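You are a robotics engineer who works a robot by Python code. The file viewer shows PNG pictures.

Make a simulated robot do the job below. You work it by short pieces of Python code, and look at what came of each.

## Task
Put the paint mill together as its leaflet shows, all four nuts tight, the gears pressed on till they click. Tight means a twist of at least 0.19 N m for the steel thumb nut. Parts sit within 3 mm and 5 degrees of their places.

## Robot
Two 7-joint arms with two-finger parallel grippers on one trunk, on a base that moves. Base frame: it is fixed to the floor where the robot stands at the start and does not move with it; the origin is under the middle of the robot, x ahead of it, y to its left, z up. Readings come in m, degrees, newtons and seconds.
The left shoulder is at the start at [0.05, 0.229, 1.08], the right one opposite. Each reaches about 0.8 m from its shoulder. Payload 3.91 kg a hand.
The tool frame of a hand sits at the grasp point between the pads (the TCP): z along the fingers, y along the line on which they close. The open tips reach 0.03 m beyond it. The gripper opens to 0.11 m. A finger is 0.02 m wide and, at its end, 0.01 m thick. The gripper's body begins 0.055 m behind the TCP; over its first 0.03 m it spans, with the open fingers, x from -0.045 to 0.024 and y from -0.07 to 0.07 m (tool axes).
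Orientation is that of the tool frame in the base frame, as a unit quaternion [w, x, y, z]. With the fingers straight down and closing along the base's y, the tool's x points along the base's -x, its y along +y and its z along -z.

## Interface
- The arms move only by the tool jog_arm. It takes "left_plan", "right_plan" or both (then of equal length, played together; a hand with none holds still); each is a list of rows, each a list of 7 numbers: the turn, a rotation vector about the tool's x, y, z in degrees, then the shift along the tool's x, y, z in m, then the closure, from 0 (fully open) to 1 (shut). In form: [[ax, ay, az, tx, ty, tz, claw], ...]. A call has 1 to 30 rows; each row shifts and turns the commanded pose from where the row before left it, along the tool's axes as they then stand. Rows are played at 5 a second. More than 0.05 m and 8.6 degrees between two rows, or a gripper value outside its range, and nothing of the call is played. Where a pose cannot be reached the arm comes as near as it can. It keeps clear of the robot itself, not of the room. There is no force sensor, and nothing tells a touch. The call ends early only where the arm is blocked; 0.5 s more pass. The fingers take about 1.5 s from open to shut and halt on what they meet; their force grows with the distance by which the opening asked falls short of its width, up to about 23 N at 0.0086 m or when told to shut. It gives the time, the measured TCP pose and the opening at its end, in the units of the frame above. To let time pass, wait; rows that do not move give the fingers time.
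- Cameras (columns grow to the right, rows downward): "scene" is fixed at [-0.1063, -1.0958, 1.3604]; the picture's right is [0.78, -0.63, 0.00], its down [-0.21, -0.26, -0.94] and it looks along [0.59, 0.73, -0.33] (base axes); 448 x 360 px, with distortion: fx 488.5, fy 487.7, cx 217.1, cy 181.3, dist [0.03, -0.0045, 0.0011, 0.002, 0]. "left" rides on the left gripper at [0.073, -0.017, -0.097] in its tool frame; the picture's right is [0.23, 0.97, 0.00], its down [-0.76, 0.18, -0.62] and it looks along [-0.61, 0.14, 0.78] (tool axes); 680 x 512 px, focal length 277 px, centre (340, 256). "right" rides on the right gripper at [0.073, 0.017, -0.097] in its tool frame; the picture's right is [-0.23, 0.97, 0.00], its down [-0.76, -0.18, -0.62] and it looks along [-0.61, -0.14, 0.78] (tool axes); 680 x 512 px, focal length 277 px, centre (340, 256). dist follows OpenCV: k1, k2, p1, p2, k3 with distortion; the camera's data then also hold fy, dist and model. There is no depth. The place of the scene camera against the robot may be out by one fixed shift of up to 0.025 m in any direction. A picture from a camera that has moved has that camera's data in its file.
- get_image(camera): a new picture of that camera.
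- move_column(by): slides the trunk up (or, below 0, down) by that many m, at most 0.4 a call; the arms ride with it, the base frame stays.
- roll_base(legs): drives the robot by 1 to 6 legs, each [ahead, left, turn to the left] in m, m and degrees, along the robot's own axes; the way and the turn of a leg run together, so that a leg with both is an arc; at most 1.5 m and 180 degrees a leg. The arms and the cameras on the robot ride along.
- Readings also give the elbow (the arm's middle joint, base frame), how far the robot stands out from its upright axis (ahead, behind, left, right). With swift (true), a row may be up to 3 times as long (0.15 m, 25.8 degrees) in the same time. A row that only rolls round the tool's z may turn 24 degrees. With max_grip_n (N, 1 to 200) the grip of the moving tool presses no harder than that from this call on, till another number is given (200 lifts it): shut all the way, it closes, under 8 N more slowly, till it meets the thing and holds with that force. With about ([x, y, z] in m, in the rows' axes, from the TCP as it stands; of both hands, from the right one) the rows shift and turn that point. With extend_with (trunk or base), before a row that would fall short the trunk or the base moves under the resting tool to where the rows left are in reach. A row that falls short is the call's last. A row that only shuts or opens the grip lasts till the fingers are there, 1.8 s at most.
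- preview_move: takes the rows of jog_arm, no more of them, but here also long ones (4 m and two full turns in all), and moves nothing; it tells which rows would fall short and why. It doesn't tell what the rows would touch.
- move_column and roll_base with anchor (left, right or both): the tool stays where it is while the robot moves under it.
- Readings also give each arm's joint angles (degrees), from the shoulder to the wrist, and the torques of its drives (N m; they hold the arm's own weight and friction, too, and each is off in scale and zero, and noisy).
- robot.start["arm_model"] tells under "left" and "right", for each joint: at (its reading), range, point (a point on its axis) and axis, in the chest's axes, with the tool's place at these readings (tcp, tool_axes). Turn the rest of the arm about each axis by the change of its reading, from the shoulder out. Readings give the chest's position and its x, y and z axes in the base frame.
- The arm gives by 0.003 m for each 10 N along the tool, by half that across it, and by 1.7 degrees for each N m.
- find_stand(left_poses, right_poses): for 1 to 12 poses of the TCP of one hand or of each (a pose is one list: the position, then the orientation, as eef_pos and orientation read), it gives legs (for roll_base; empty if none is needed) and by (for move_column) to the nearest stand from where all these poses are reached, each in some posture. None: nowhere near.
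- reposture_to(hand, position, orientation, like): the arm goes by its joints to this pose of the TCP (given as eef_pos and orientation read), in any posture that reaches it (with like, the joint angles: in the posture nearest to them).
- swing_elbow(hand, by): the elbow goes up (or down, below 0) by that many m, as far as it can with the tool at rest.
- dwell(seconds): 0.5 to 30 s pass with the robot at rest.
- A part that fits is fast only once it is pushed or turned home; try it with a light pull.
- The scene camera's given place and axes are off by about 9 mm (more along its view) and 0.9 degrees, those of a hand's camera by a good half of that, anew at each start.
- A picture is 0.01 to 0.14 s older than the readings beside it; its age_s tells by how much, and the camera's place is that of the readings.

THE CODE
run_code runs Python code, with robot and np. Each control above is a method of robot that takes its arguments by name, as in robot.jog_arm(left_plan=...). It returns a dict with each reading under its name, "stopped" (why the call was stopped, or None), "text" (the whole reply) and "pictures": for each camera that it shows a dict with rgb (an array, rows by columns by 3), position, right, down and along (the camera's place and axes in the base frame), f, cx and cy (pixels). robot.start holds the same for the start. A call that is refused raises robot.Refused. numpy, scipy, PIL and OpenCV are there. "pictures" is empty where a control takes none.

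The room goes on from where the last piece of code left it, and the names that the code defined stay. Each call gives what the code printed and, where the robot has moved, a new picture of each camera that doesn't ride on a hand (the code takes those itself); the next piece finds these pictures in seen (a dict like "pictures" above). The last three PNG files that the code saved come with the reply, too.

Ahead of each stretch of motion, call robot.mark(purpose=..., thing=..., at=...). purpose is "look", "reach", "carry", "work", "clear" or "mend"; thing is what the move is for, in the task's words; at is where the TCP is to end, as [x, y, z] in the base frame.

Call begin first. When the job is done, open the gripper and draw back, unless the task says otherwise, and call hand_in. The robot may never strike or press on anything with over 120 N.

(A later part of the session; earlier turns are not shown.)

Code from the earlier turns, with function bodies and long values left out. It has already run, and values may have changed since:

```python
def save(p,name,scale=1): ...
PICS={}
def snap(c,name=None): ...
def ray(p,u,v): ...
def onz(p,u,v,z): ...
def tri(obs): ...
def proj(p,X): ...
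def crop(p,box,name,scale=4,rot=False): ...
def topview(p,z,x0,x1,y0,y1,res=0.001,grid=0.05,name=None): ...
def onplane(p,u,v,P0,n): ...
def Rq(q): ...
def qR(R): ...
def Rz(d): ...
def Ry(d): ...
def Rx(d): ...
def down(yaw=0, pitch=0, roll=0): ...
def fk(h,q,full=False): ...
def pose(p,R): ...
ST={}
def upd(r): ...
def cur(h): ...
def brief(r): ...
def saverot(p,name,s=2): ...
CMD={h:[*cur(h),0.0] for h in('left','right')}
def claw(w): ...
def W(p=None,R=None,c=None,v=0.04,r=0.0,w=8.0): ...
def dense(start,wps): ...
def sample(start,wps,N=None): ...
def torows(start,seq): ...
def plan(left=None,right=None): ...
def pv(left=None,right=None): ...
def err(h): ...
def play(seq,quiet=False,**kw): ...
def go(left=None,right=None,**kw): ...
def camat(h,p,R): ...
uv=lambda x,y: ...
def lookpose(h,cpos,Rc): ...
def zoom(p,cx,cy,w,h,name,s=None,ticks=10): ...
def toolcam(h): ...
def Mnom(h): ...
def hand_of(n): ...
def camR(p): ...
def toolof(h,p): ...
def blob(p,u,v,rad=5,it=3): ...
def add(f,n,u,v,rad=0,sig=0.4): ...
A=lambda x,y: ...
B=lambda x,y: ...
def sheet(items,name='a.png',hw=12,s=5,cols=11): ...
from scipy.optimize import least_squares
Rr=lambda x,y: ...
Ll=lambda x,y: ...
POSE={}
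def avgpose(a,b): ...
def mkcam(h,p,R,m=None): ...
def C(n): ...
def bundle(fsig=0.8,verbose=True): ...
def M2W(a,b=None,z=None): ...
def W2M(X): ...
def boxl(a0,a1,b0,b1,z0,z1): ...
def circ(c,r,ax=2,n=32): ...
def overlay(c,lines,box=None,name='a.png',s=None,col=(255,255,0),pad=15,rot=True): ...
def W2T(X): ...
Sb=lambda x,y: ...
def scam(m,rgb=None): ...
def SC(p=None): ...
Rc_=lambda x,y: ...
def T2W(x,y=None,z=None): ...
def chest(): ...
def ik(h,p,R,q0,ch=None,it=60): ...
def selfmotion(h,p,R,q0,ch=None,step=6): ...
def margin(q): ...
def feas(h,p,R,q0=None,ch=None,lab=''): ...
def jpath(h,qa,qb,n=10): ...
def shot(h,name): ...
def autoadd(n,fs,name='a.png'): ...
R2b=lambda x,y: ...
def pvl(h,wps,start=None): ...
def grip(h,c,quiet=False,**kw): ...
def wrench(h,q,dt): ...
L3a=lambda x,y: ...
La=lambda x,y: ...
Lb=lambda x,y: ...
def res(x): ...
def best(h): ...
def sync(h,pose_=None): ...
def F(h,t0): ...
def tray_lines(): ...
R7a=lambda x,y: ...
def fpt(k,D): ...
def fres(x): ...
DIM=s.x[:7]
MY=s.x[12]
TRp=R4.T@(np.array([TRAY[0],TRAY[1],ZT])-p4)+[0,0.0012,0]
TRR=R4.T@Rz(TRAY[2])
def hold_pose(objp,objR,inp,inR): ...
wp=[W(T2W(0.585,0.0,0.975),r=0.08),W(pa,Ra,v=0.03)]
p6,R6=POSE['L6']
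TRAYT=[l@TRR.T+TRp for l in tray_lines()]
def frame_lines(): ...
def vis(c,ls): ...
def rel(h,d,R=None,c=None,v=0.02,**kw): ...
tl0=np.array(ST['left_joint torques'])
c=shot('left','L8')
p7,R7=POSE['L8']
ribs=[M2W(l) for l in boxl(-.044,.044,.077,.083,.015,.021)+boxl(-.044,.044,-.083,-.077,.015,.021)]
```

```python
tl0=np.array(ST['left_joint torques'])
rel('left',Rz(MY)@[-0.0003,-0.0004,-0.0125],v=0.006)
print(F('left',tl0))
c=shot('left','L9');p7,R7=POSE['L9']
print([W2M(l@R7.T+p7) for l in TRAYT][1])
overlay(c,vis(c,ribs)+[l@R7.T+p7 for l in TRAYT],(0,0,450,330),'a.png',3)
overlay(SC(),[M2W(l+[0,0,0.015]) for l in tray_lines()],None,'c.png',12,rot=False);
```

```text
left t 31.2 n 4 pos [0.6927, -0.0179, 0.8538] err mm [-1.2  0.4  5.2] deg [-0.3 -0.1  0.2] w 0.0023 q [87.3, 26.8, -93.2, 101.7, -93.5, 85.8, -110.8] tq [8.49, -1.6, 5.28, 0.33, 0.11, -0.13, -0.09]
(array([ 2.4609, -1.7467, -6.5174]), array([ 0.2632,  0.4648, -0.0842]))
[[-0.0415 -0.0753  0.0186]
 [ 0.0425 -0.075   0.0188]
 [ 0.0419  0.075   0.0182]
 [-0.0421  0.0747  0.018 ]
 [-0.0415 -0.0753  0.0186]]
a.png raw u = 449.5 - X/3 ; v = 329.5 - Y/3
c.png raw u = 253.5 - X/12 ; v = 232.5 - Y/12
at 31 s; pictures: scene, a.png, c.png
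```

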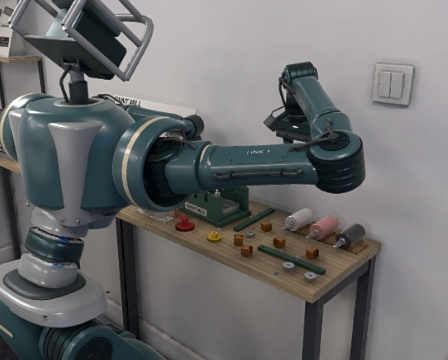

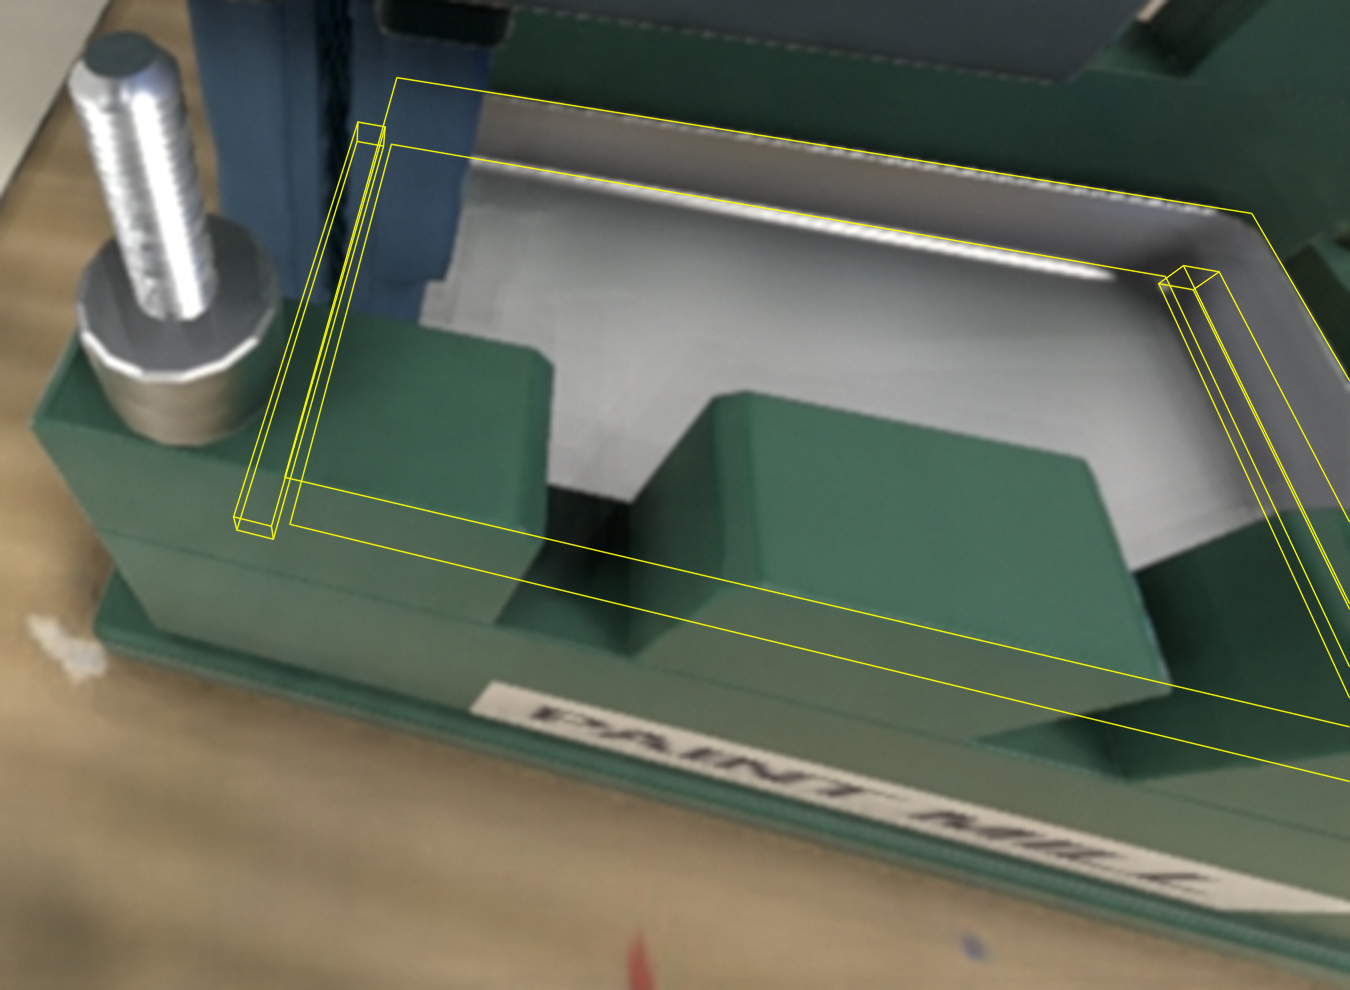

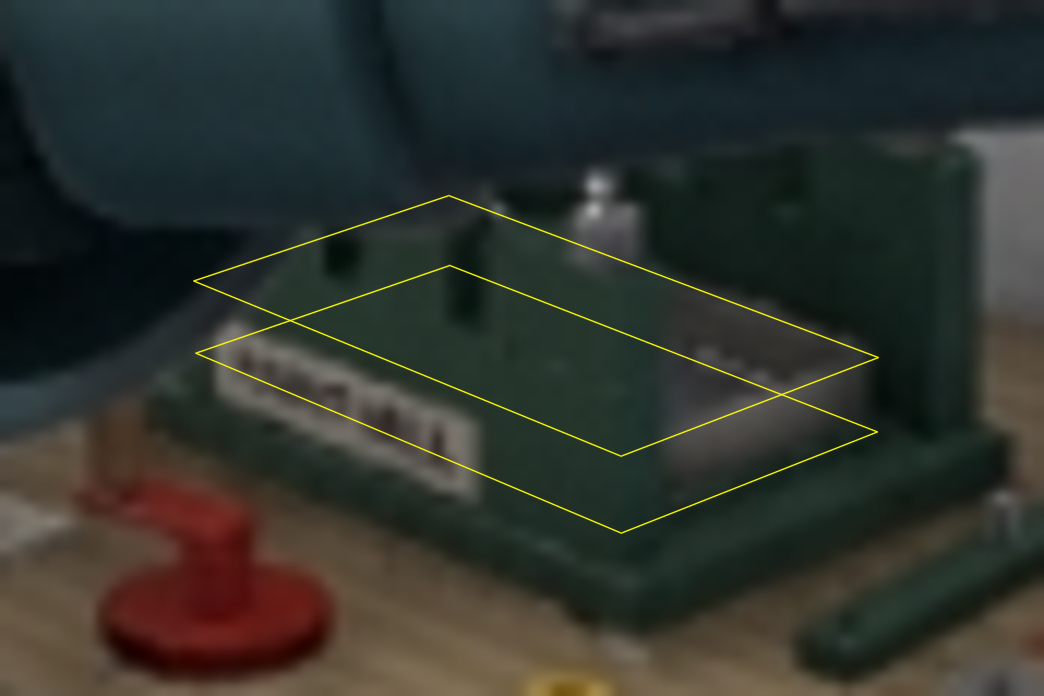

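```python
add('bar2r','R8',*A(954,731),7)
autoadd('R8',['nutB','bar1f','bar1r'],'b.png')
ZT=bundle(verbose=False)
zoom(PICS['R8'],340,160,210,150,'c.png',6)
```

```text
nutB 0.5 0.9; bar1f 0.0 0.0; bar1r 0.7 -0.0; 
c.png raw u = 444.5 - X/6 ; v = 234.5 - Y/6
at 31 s; pictures: b.png, c.png
```

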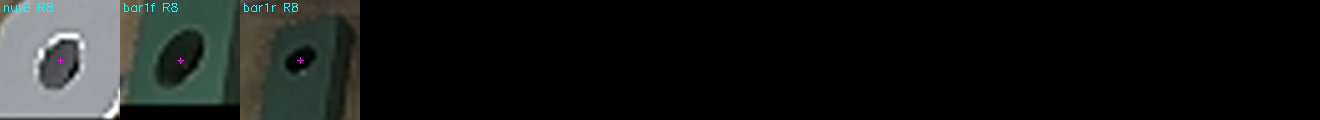

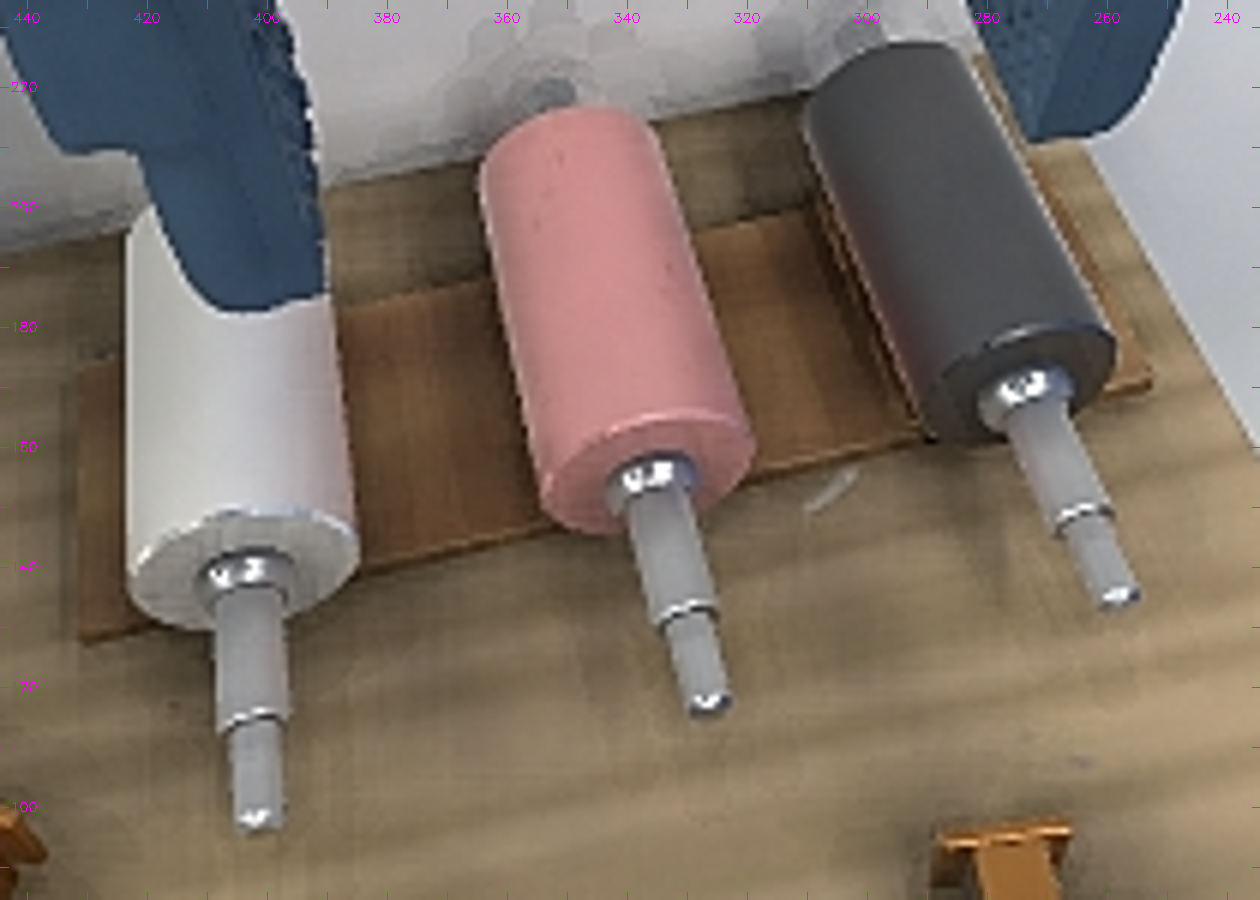

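```python
R8c=lambda x,y:(444.5-x/6,234.5-y/6);R7c=lambda x,y:(364.5-x/6,249.5-y/6)
RD={'black':dict(f8=[(928,420),(960,365),(1040,325),(1105,328),(1116,350),(1090,400),(975,446)],r8=[(804,120),(850,62),(915,41),(955,48)],t8=(1118,598),
 f7=[(928,400),(965,350),(1040,311),(1105,303),(1122,325),(1095,372),(975,428)],r7=[(752,130),(800,72),(860,48),(900,52)],t7=(1171,560)),
'pink':dict(f8=[(540,505),(575,448),(660,413),(740,420),(755,450),(725,497),(590,533)],r8=[(480,175),(525,120),(590,106),(640,117)],t8=(710,706),
 f7=[(590,480),(625,430),(700,392),(770,390),(785,412),(755,462),(640,508)],r7=[(450,190),(480,142)],t7=(799,657)),
'white':dict(f8=[(128,585),(170,535),(250,511),(335,520),(360,552),(320,602),(190,629)],r8=[],t8=(259,822),
 f7=[(208,560),(250,503),(330,470),(400,473),(420,500),(395,555),(260,594)],r7=[(127,250),(170,193),(240,172),(285,180)],t7=(392,760))}
def dcurve(c,P,uv):
    Q=proj(c,P);a,b=Q[:-1],Q[1:];out=[]
    for x in uv:
        t=np.clip(((x-a)*(b-a)).sum(1)/((b-a)**2).sum(1),0,1);dd=x-(a+t[:,None]*(b-a));k=np.linalg.norm(dd,axis=1).argmin()
        tt=(b-a)[k]/np.linalg.norm((b-a)[k]);out.append(tt[0]*dd[k,1]-tt[1]*dd[k,0])
    return np.array(out)
def rres(x):
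    r,Lb_,Lt,z=x[:4];out=[]
    for i,k in enumerate(RD):
        P=np.array([x[4+3*i],x[5+3*i],z]);Rm=Rz(x[6+3*i])
        for n,cv,sf in(('R8',R8c,'8'),('R7',R7c,'7')):
            c=C(n)
            for key,a in(('f',-Lb_/2),('r',Lb_/2)):
                if RD[k][key+sf]: out+=list(dcurve(c,circ([a,0,0],r,0,64)@Rm.T+P,np.array([cv(*q) for q in RD[k][key+sf]])))
            out+=list(proj(c,Rm@[-Lt,0,0]+P)[0]-cv(*RD[k]['t'+sf]))
    return np.array(out)
x0=[0.02,0.08,0.08,0.824]
for y in(-0.586,-0.5116,-0.4367): x0+=[*T2W(0.767,y,0)[:2],8]
s=least_squares(rres,x0,x_scale=[.001]*4+[.001,.001,1]*3);print(s.x,np.sqrt((s.fun**2).mean()))
ROL={k:(np.array([s.x[4+3*i],s.x[5+3*i],s.x[3]]),s.x[6+3*i]) for i,k in enumerate(RD)}
for k in ROL: print(k,W2T(ROL[k][0]),ROL[k][1])
def roller_lines(): 
    return [circ([a,0,0],r,0) for a,r in[(-0.039,0.02),(0.039,0.02),(-0.039,0.008),(-0.042,0.008),(-0.042,0.0055),(-0.065,0.0055),(-0.065,0.004),(-0.082,0.004),(0.062,0.0055)]]
overlay(C('R8'),[l@Rz(ROL[k][1]).T+ROL[k][0] for k in ROL for l in roller_lines()],None,'a.png')
overlay(C('R2'),[l@Rz(ROL[k][1]).T+ROL[k][0] for k in ['white'] for l in roller_lines()],None,'b.png');
```

```text
[ 0.0205  0.0741  0.08    0.8244  0.8392 -0.4724  8.1867  0.8286 -0.3992  8.2186  0.8182 -0.3251  7.9135] 0.3314985009247367
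black [ 0.7643 -0.5859  0.8244] 8.186655861087234
pink [ 0.764  -0.512   0.8244] 8.21855836963529
white [ 0.7642 -0.4371  0.8244] 7.913518585161162
a.png raw u = 436.5 - X/5 ; v = 246.5 - Y/5
b.png raw u = 454.5 - X/12 ; v = 317.5 - Y/12
at 31 s; pictures: a.png, b.png
```

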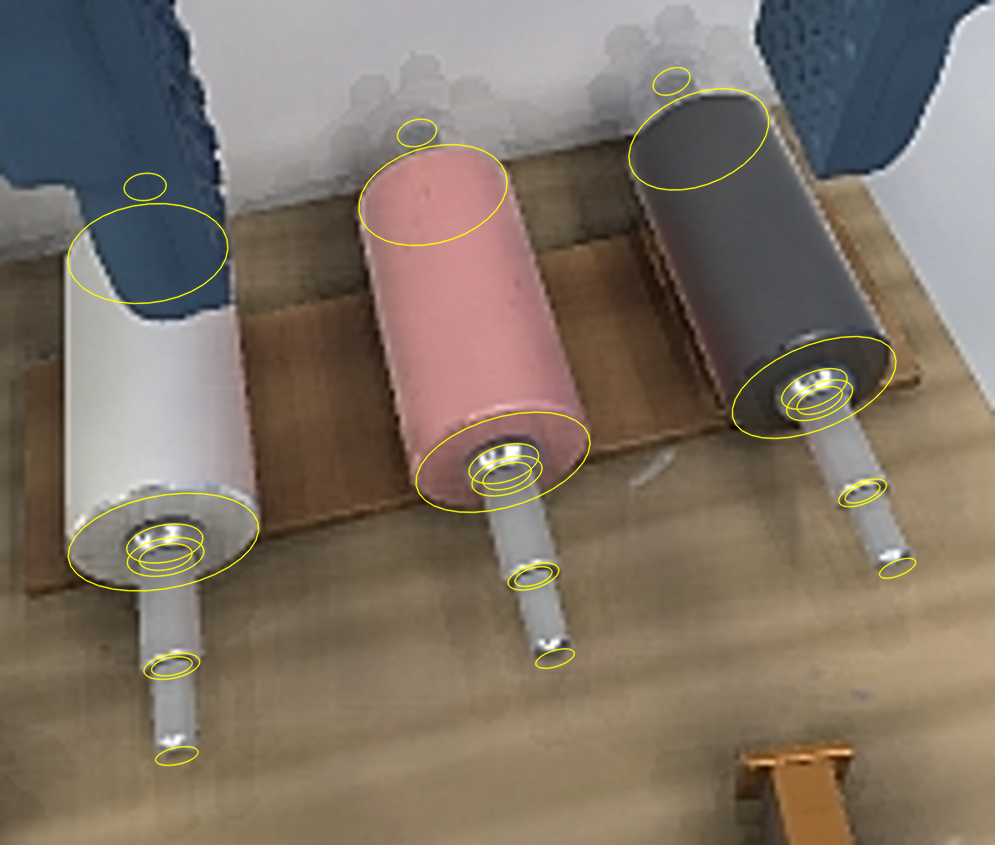

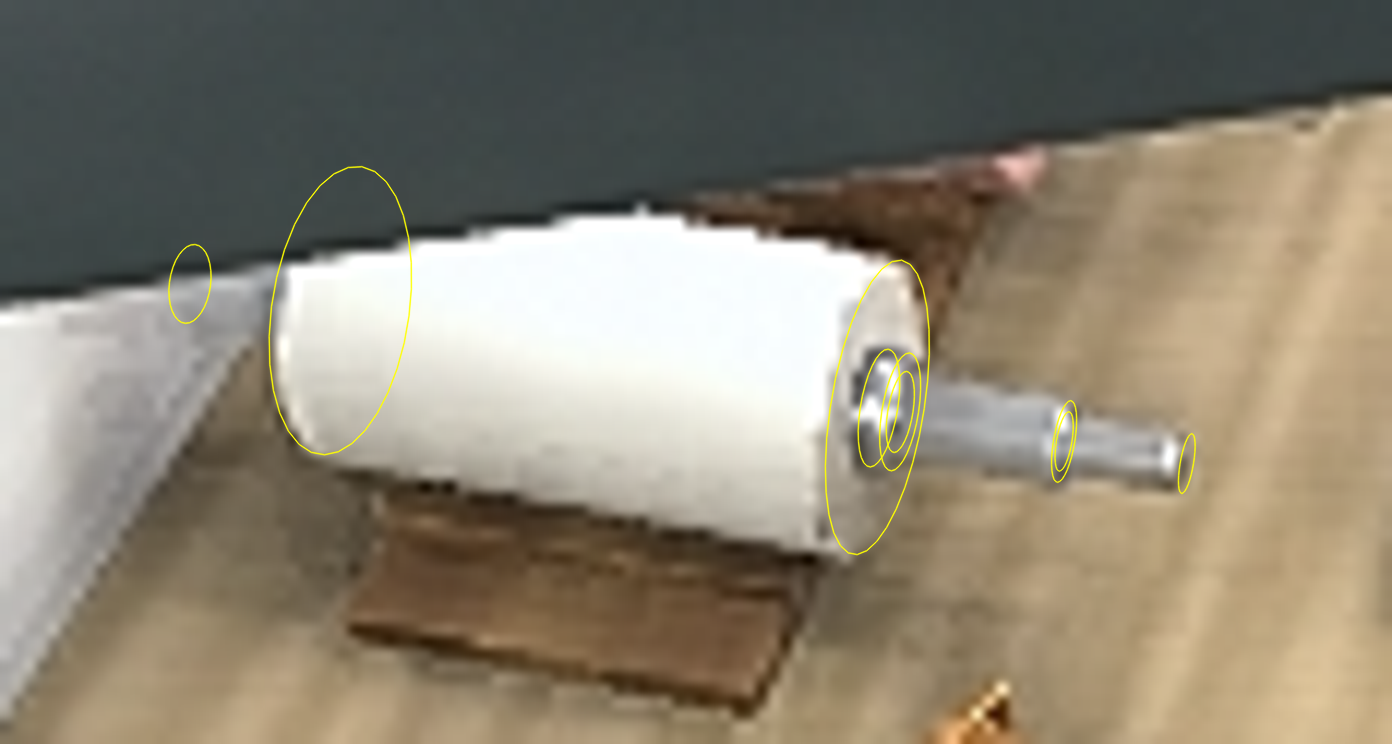

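```python
robot.mark(purpose='clear',thing='tray',at=T2W(0.684,-0.115,0.98).tolist())
go(left=[W(CMD['left'][0]+[0,0,0.004],c=claw(0.014))],quiet=True)
def roller_grasp(k):
    P,yw=ROL[k];R=down(yw,10);return P+Rz(yw)@[-0.001,0,0]-0.025*R[:,2],R
pg,Rg=roller_grasp('black')
robot.mark(purpose='reach',thing='black roller',at=pg.tolist())
go(left=[W(CMD['left'][0]+[0,0,0.125],c=claw(0.02),v=0.03)],right=[W(pg-0.055*Rg[:,2],Rg,claw(0.06))])
c=shot('left','L10')
overlay(c,vis(c,ribs)+[M2W(l+[0,0,0.016]) for l in tray_lines()],None,'a.png')
zoom(PICS['L10'],250,150,260,170,'c.png',5)
c=shot('right','R9')
overlay(c,[l@Rz(ROL[k][1]).T+ROL[k][0] for k in ['black'] for l in roller_lines()],(200,30,500,300),'b.png');
```

```text
left t 33.9 n 6 pos [0.6927, -0.0177, 0.9796] err mm [-1.2  0.6  2. ] deg [ 0.1 -0.   0. ] w 0.0195 q [99.4, 25.9, -85.1, 99.4, -80.3, 97.3, -111.4] tq [10.52, -1.55, 7.14, -0.95, 0.17, 0.02, -0.12]
right t 33.9 n 6 pos [0.825, -0.4733, 0.9055] err mm [0.5 1.2 2.3] deg [-0.1 -0.1 -0.3] w 0.0601 q [94.8, 71.5, -93.4, 97.3, -93.2, 82.0, -151.5] tq [10.76, -0.13, 6.43, 0.37, -0.13, -0.2, -0.01]
a.png raw u = 370.5 - X/5 ; v = 216.5 - Y/5
c.png raw u = 379.5 - X/5 ; v = 234.5 - Y/5
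b.png raw u = 499.5 - X/3 ; v = 299.5 - Y/3
at 34 s; pictures: scene, a.png, c.png, b.png
```

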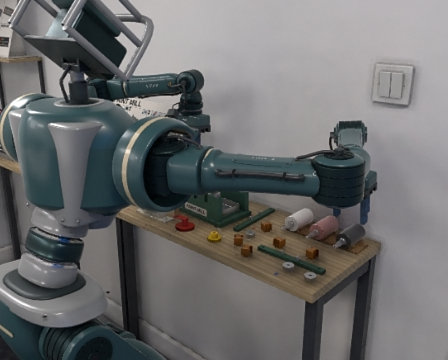

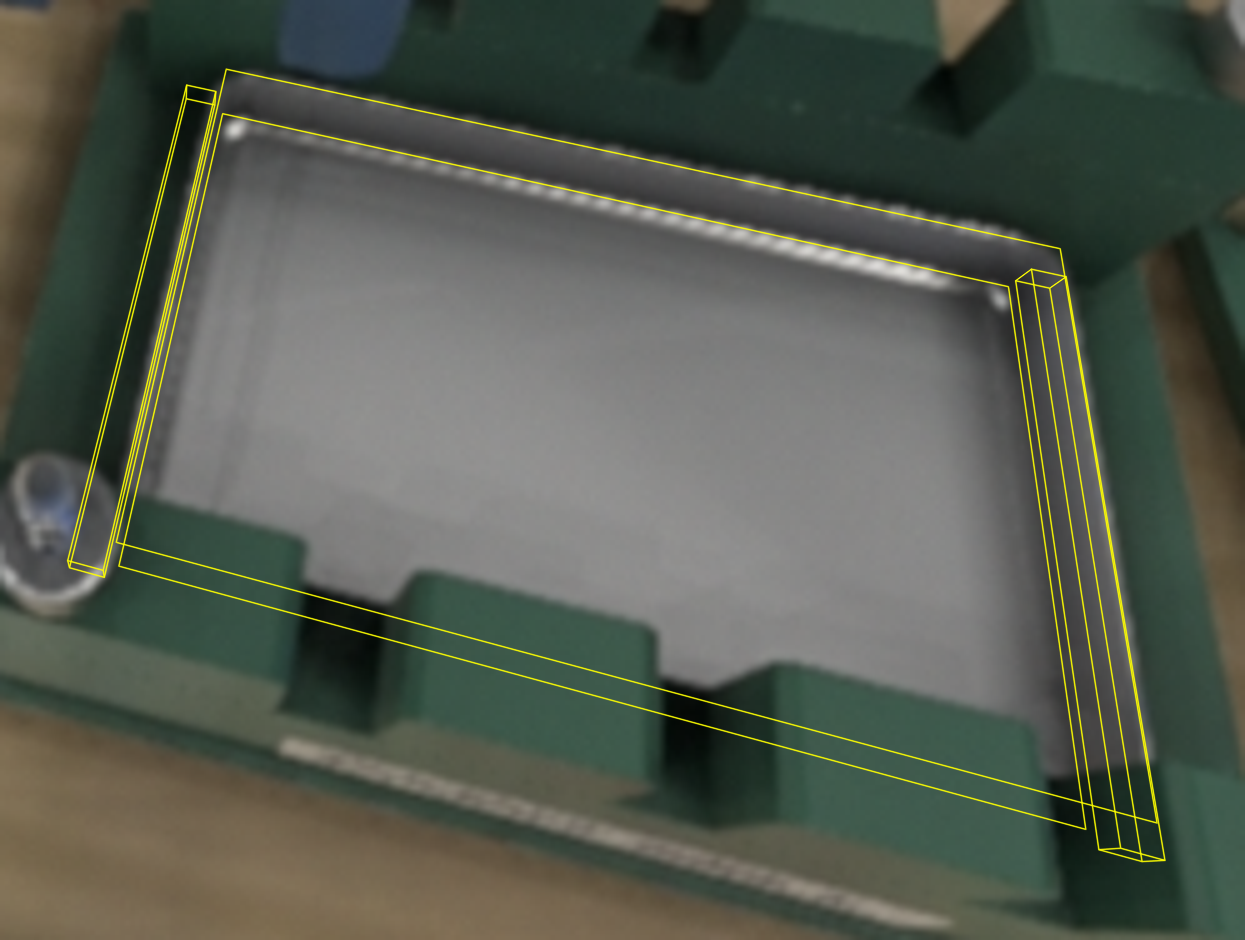

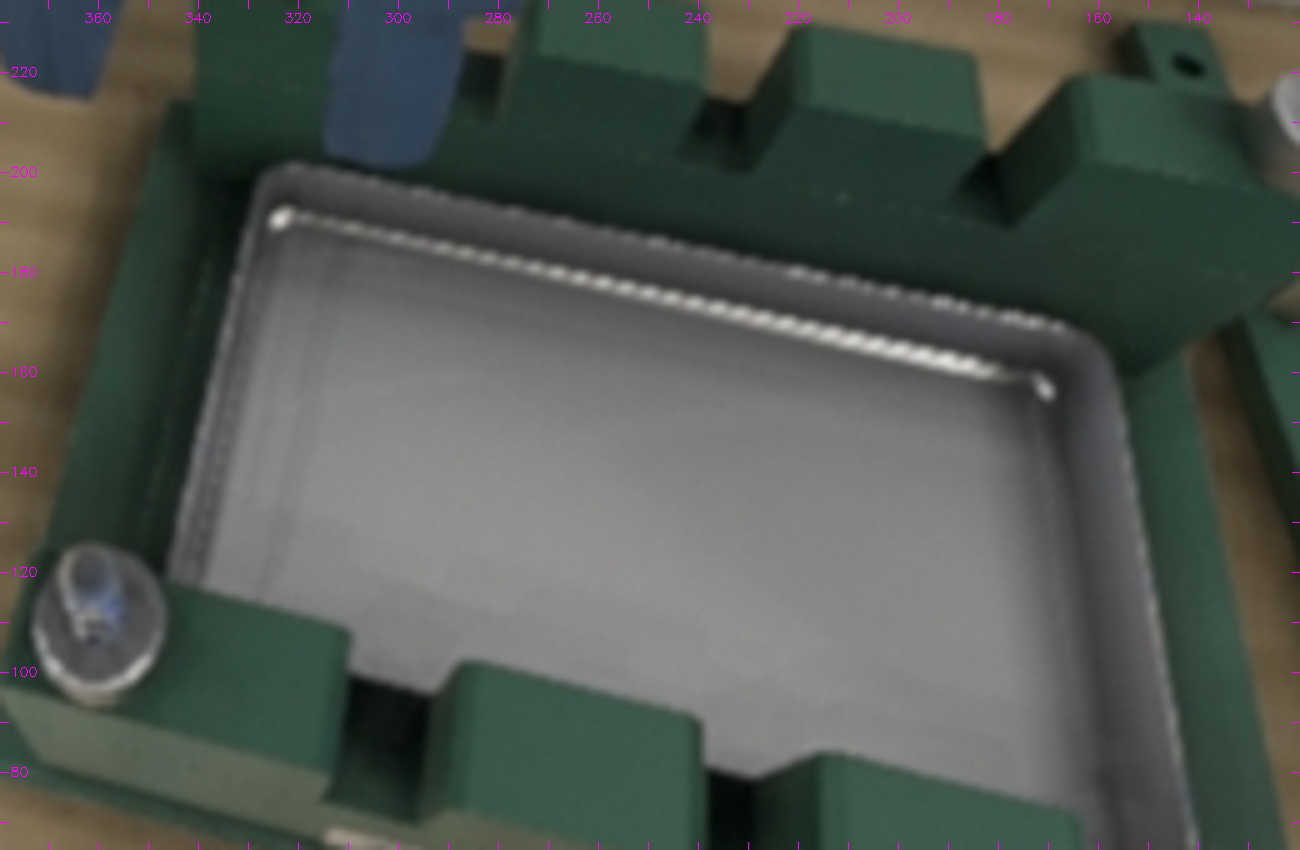

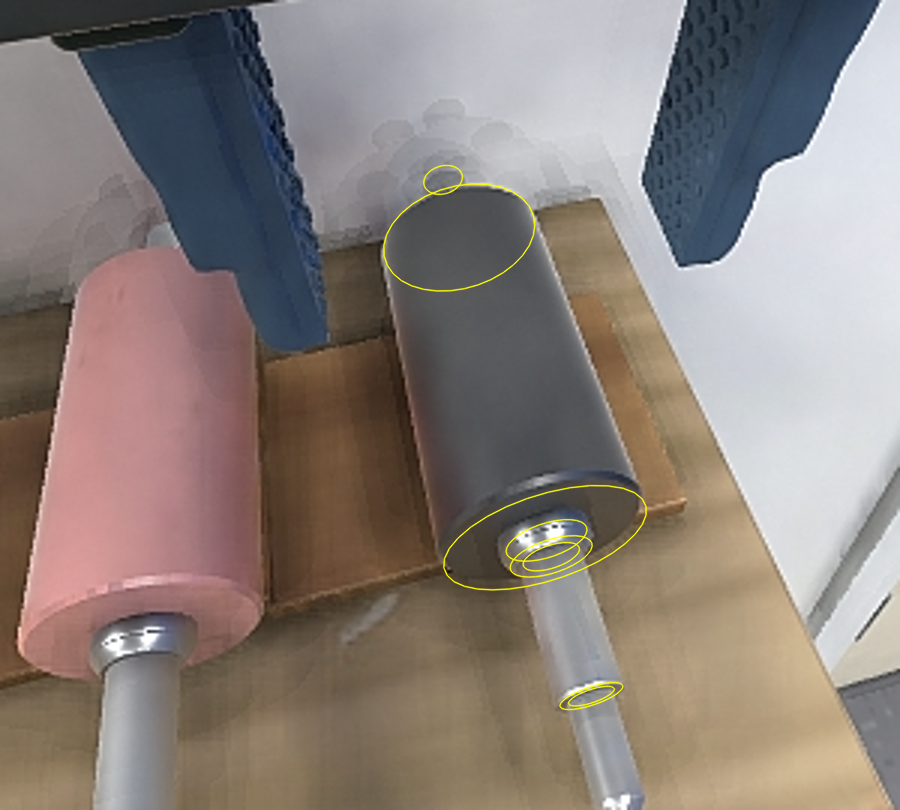

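```python
sync('right',POSE['R9'])
go(right=[W(pg,Rg,v=0.02)],left=[W(T2W(0.57,0.07,1.0),down(75),claw(0.045))])
grip('right',1.0)
c=shot('right','R10');p,R=POSE['R10'];print(p-pg)
overlay(c,[l@Rz(ROL[k][1]).T+ROL[k][0] for k in ['black'] for l in roller_lines()],(200,30,500,330),'b.png');
c=shot('left','L11');saverot(c,'a.png')
```

```text
left t 36.9 n 10 pos [0.5541, 0.1508, 1.0002] err mm [-0.4  1.2  0.2] deg [-0.3 -0.  -0. ] w 0.0449 q [106.1, 68.0, -83.3, 128.9, -71.2, 102.6, -52.1] tq [6.49, -2.6, 5.86, -1.45, 0.21, 0.02, -0.05]
right t 36.9 n 10 pos [0.8347, -0.4741, 0.8482] err mm [ 0.8 -0.9 -0.8] deg [ 0.1 -0.   0.2] w 0.0601 q [90.6, 69.3, -98.3, 93.7, -95.0, 73.2, -152.7] tq [10.78, 0.53, 6.4, 0.26, -0.11, -0.18, -0.04]
right t 37.6 n 1 pos [0.8366, -0.4735, 0.8478] err mm [ 2.7 -0.3 -1.2] deg [-0.3  0.1  0.3] w 0.0404 q [90.7, 69.1, -98.3, 93.6, -95.1, 73.6, -152.5] tq [10.92, 0.28, 5.95, 0.22, -0.26, -0.14, 0.0]
[ 0.0014 -0.0005  0.    ]
b.png raw u = 499.5 - X/3 ; v = 329.5 - Y/3
at 38 s; pictures: scene, b.png, a.png
```

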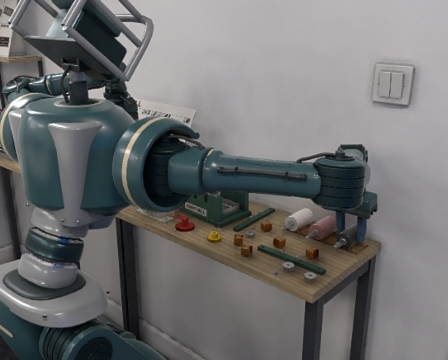

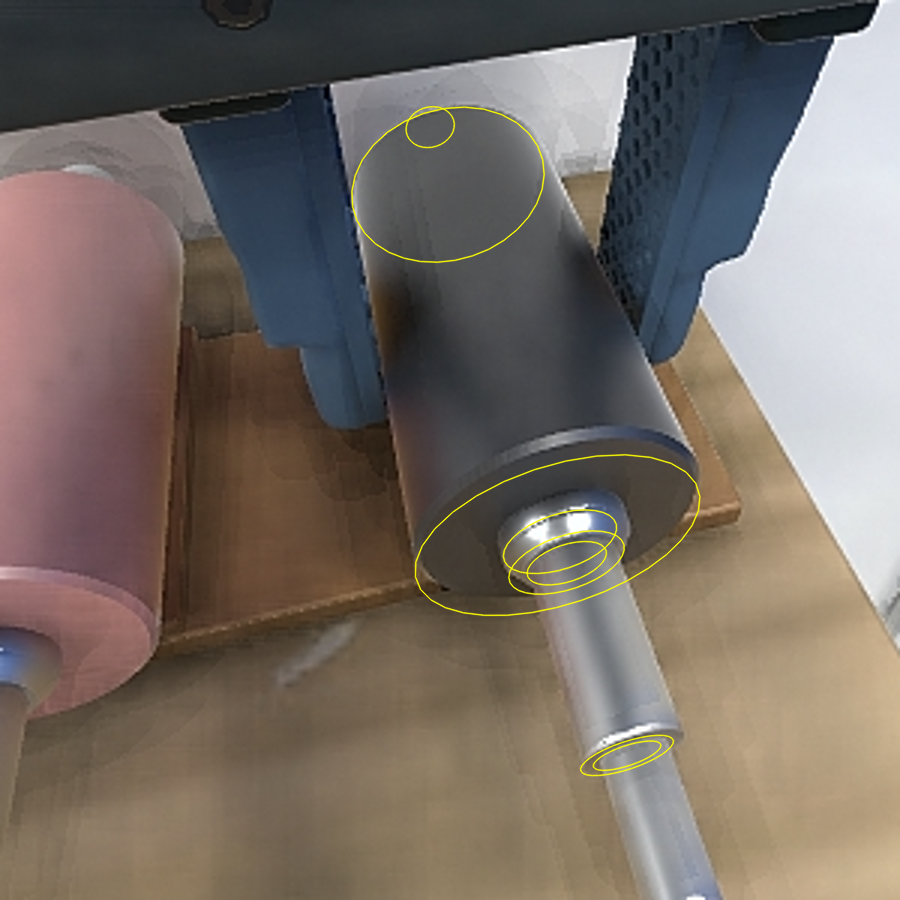

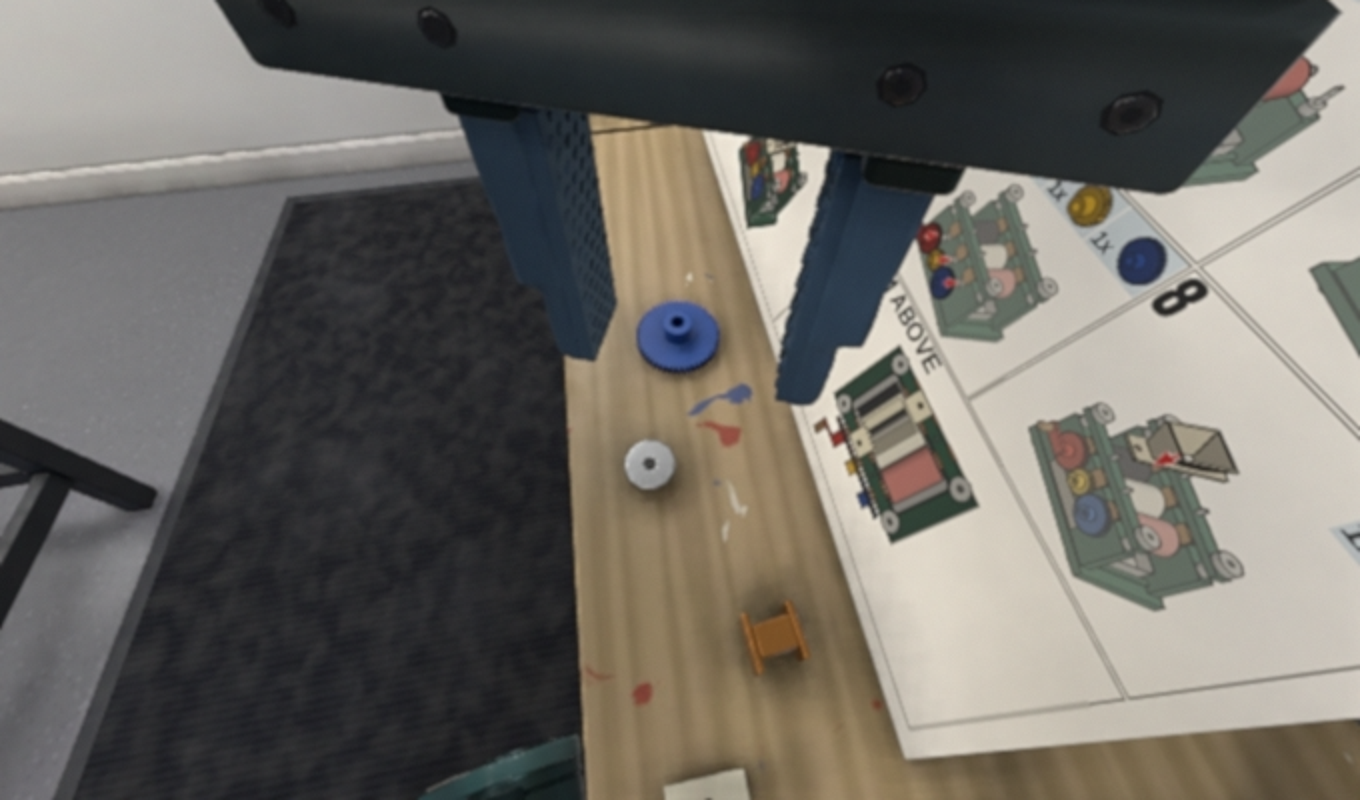

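```python
P,yw=ROL['black'];INp=R.T@(P-p);INp[1]=0;INR=down(0,10).T;print(INp)
ZR=DIM[4]+0.0056
def roller_pose(b,z,roll,da=0,db=0):
    return hold_pose(M2W(da,b+db,z),Rz(MY)@Rx(roll),INp,INR)
pa,Ra=roller_pose(DIM[6],0.105,0)
robot.mark(purpose='carry',thing='black roller',at=roller_pose(DIM[6],ZR,0)[0].tolist())
sync('right',POSE['R10'])
wp=[W(pg+T2W(-0.025,0,0.13),r=0.07,v=0.035),W(pa+[0,0,0.055],Ra,r=0.04),W(pa,v=0.025)]
pv(right=wp)
go(right=wp)
c=shot('right','R11');p,R=POSE['R11']
def roller_lines(): 
    return [circ([a,0,0],r,0) for a,r in[(-0.0365,0.0205),(0.0365,0.0205),(-0.0375,0.0085),(-0.042,0.0055),(-0.0635,0.0055),(-0.064,0.004),(-0.080,0.004)]]
def inhand(ls,p,R): return [(l@INR.T+INp)@R.T+p for l in ls]
overlay(c,vis(c,[M2W(l) for l in frame_lines()])+inhand(roller_lines(),p,R),(130,0,580,330),'a.png',3)
print(W2M(R@INp+p))
```

```text
[0.0002 0.     0.025 ]
{'right': 18} every row is in reach
right t 41.6 n 18 pos [0.6984, -0.05, 0.927] err mm [-0.5 -1.   0.4] deg [-0.  0.  0.] w 0.0404 q [100.0, 9.4, -94.5, 95.3, -90.4, 86.5, -88.1] tq [15.06, 1.08, 7.41, -0.62, -0.28, -0.05, -0.06]
a.png raw u = 579.5 - X/3 ; v = 329.5 - Y/3
[-0.001   0.0416  0.1051]
at 42 s; pictures: scene, a.png
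```

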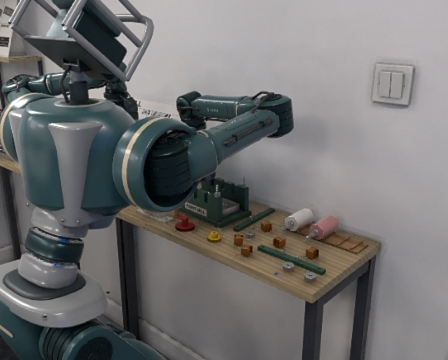

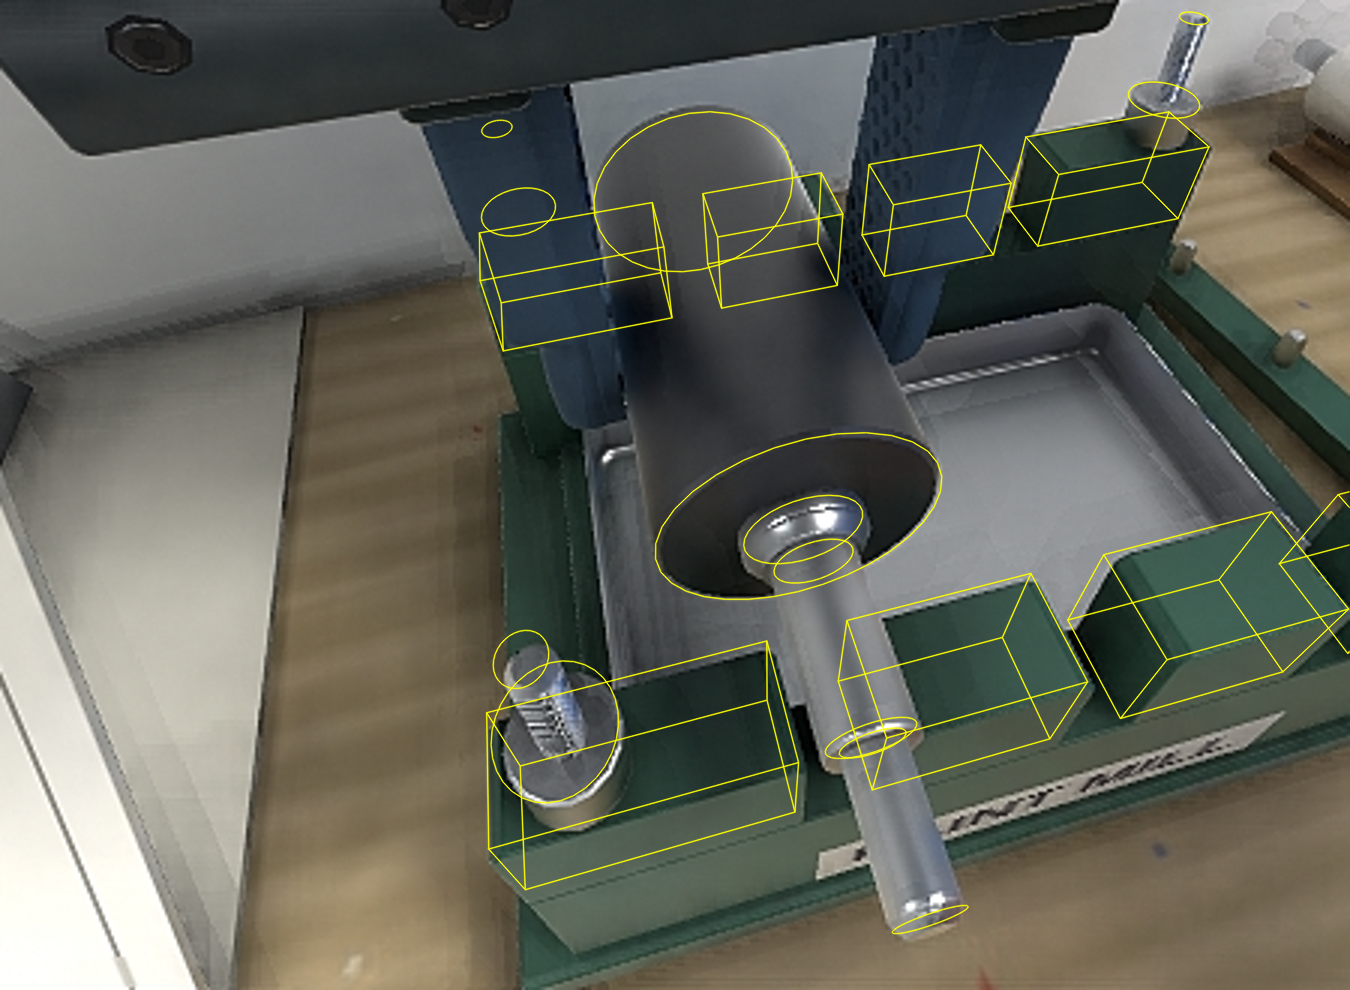

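```python
MO=M2W(-0.0012,-0.0006,0)
tr0=np.array(ST['right_joint torques'])
go(right=[W(CMD['right'][0]+[0,0,-0.018],v=0.012),W(CMD['right'][0]+[0,0,-0.0375],v=0.007)])
print(F('right',tr0))
c=shot('right','R12');p,R=POSE['R12']
overlay(c,vis(c,[M2W(l) for l in frame_lines()])+inhand(roller_lines(),p,R),(130,0,580,330),'a.png',3)
print(W2M(R@INp+p))
```

```text
right t 43.3 n 6 pos [0.6972, -0.0499, 0.8902] err mm [-1.7 -0.9  1.1] deg [0.2 0.3 0.4] w 0.0404 q [96.7, 9.2, -97.3, 95.7, -93.9, 83.6, -87.3] tq [14.69, 0.4, 7.54, -1.27, -0.57, -0.49, 0.07]
(array([ 1.4585,  3.5859, -1.6262]), array([-0.1543, -0.0183, -0.1561]))
a.png raw u = 579.5 - X/3 ; v = 329.5 - Y/3
[-0.0003  0.0418  0.069 ]
at 43 s; pictures: scene, a.png
```

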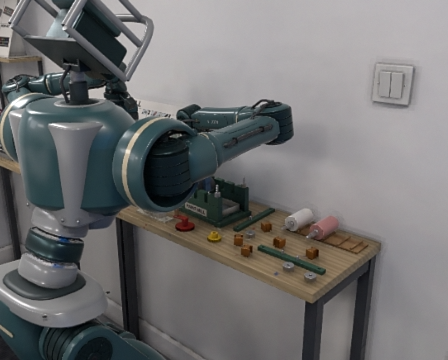

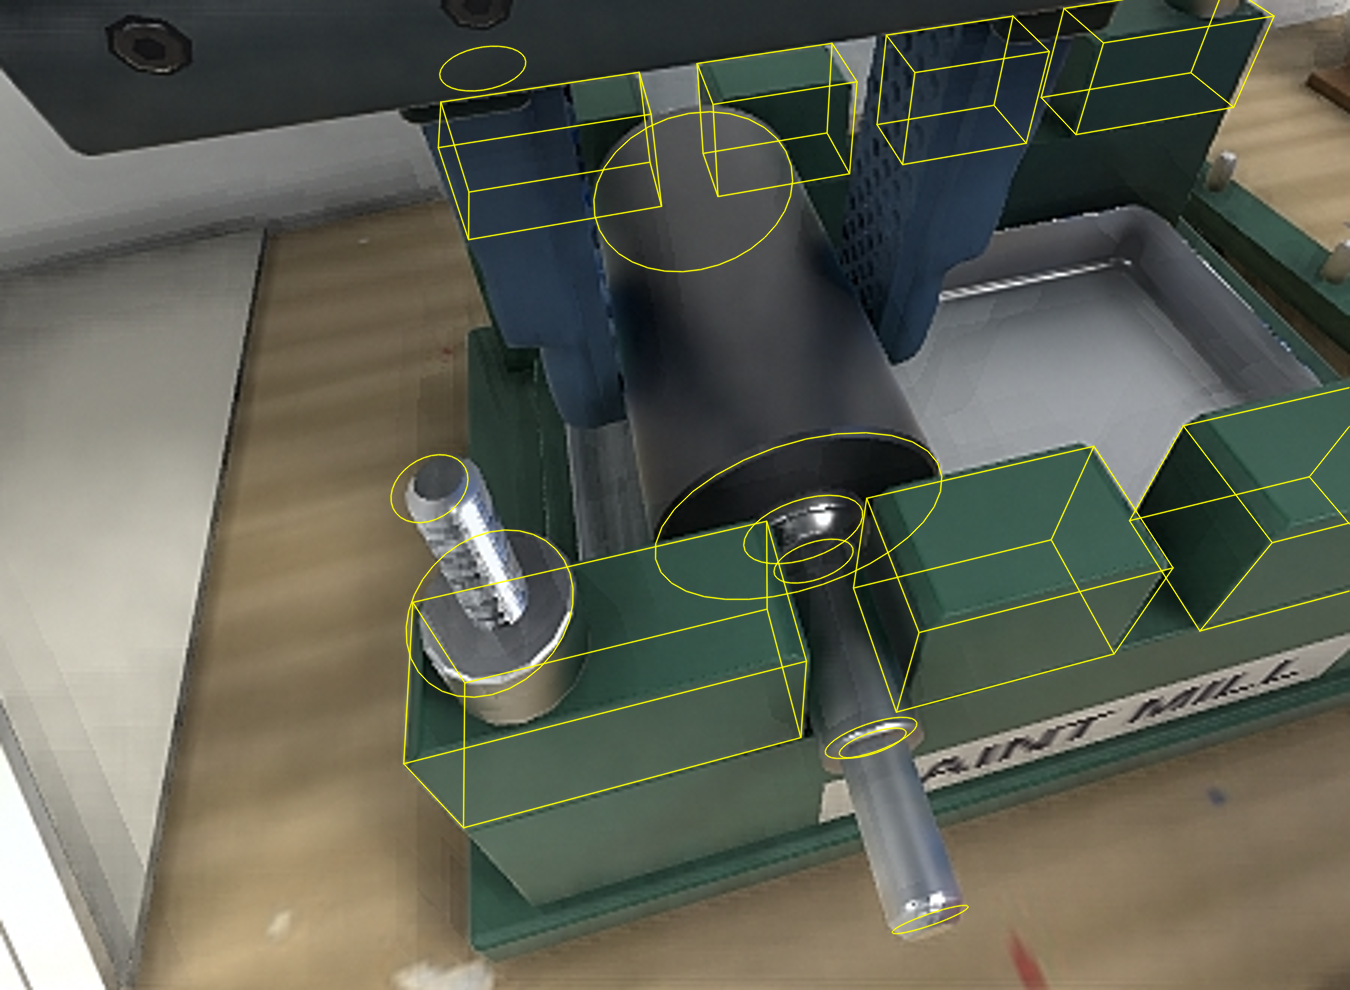

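```python
robot.mark(purpose='clear',thing='black roller',at=(CMD['right'][0]+[0,0,0.09]).tolist())
grip('right',claw(0.056),quiet=True)
pg,Rg=roller_grasp('white')
robot.mark(purpose='reach',thing='white roller',at=pg.tolist())
p0=CMD['right'][0]
go(right=[W(p0+[-0.008,0,0.085],r=0.035,v=0.035),W(T2W(0.715,-0.33,0.975),r=0.05),W(pg-0.075*Rg[:,2],Rg,claw(0.06),r=0.04),W(pg,v=0.022)])
c=shot('right','R13');p,R=POSE['R13'];print(p-pg)
overlay(c,[l@Rz(ROL[k][1]).T+ROL[k][0] for k in ['white'] for l in roller_lines()],(200,0,500,330),'b.png');
```

```text
right t 47.5 n 14 pos [0.813, -0.3271, 0.8487] err mm [ 0.1 -1.3 -0.3] deg [0.4 0.3 0.1] w 0.0593 q [89.3, 53.8, -97.2, 101.6, -99.6, 76.0, -128.1] tq [12.86, 0.7, 6.32, 0.67, -0.16, -0.15, 0.01]
[-0.0002 -0.0012 -0.0002]
b.png raw u = 499.5 - X/3 ; v = 329.5 - Y/3
at 48 s; pictures: scene, b.png
```

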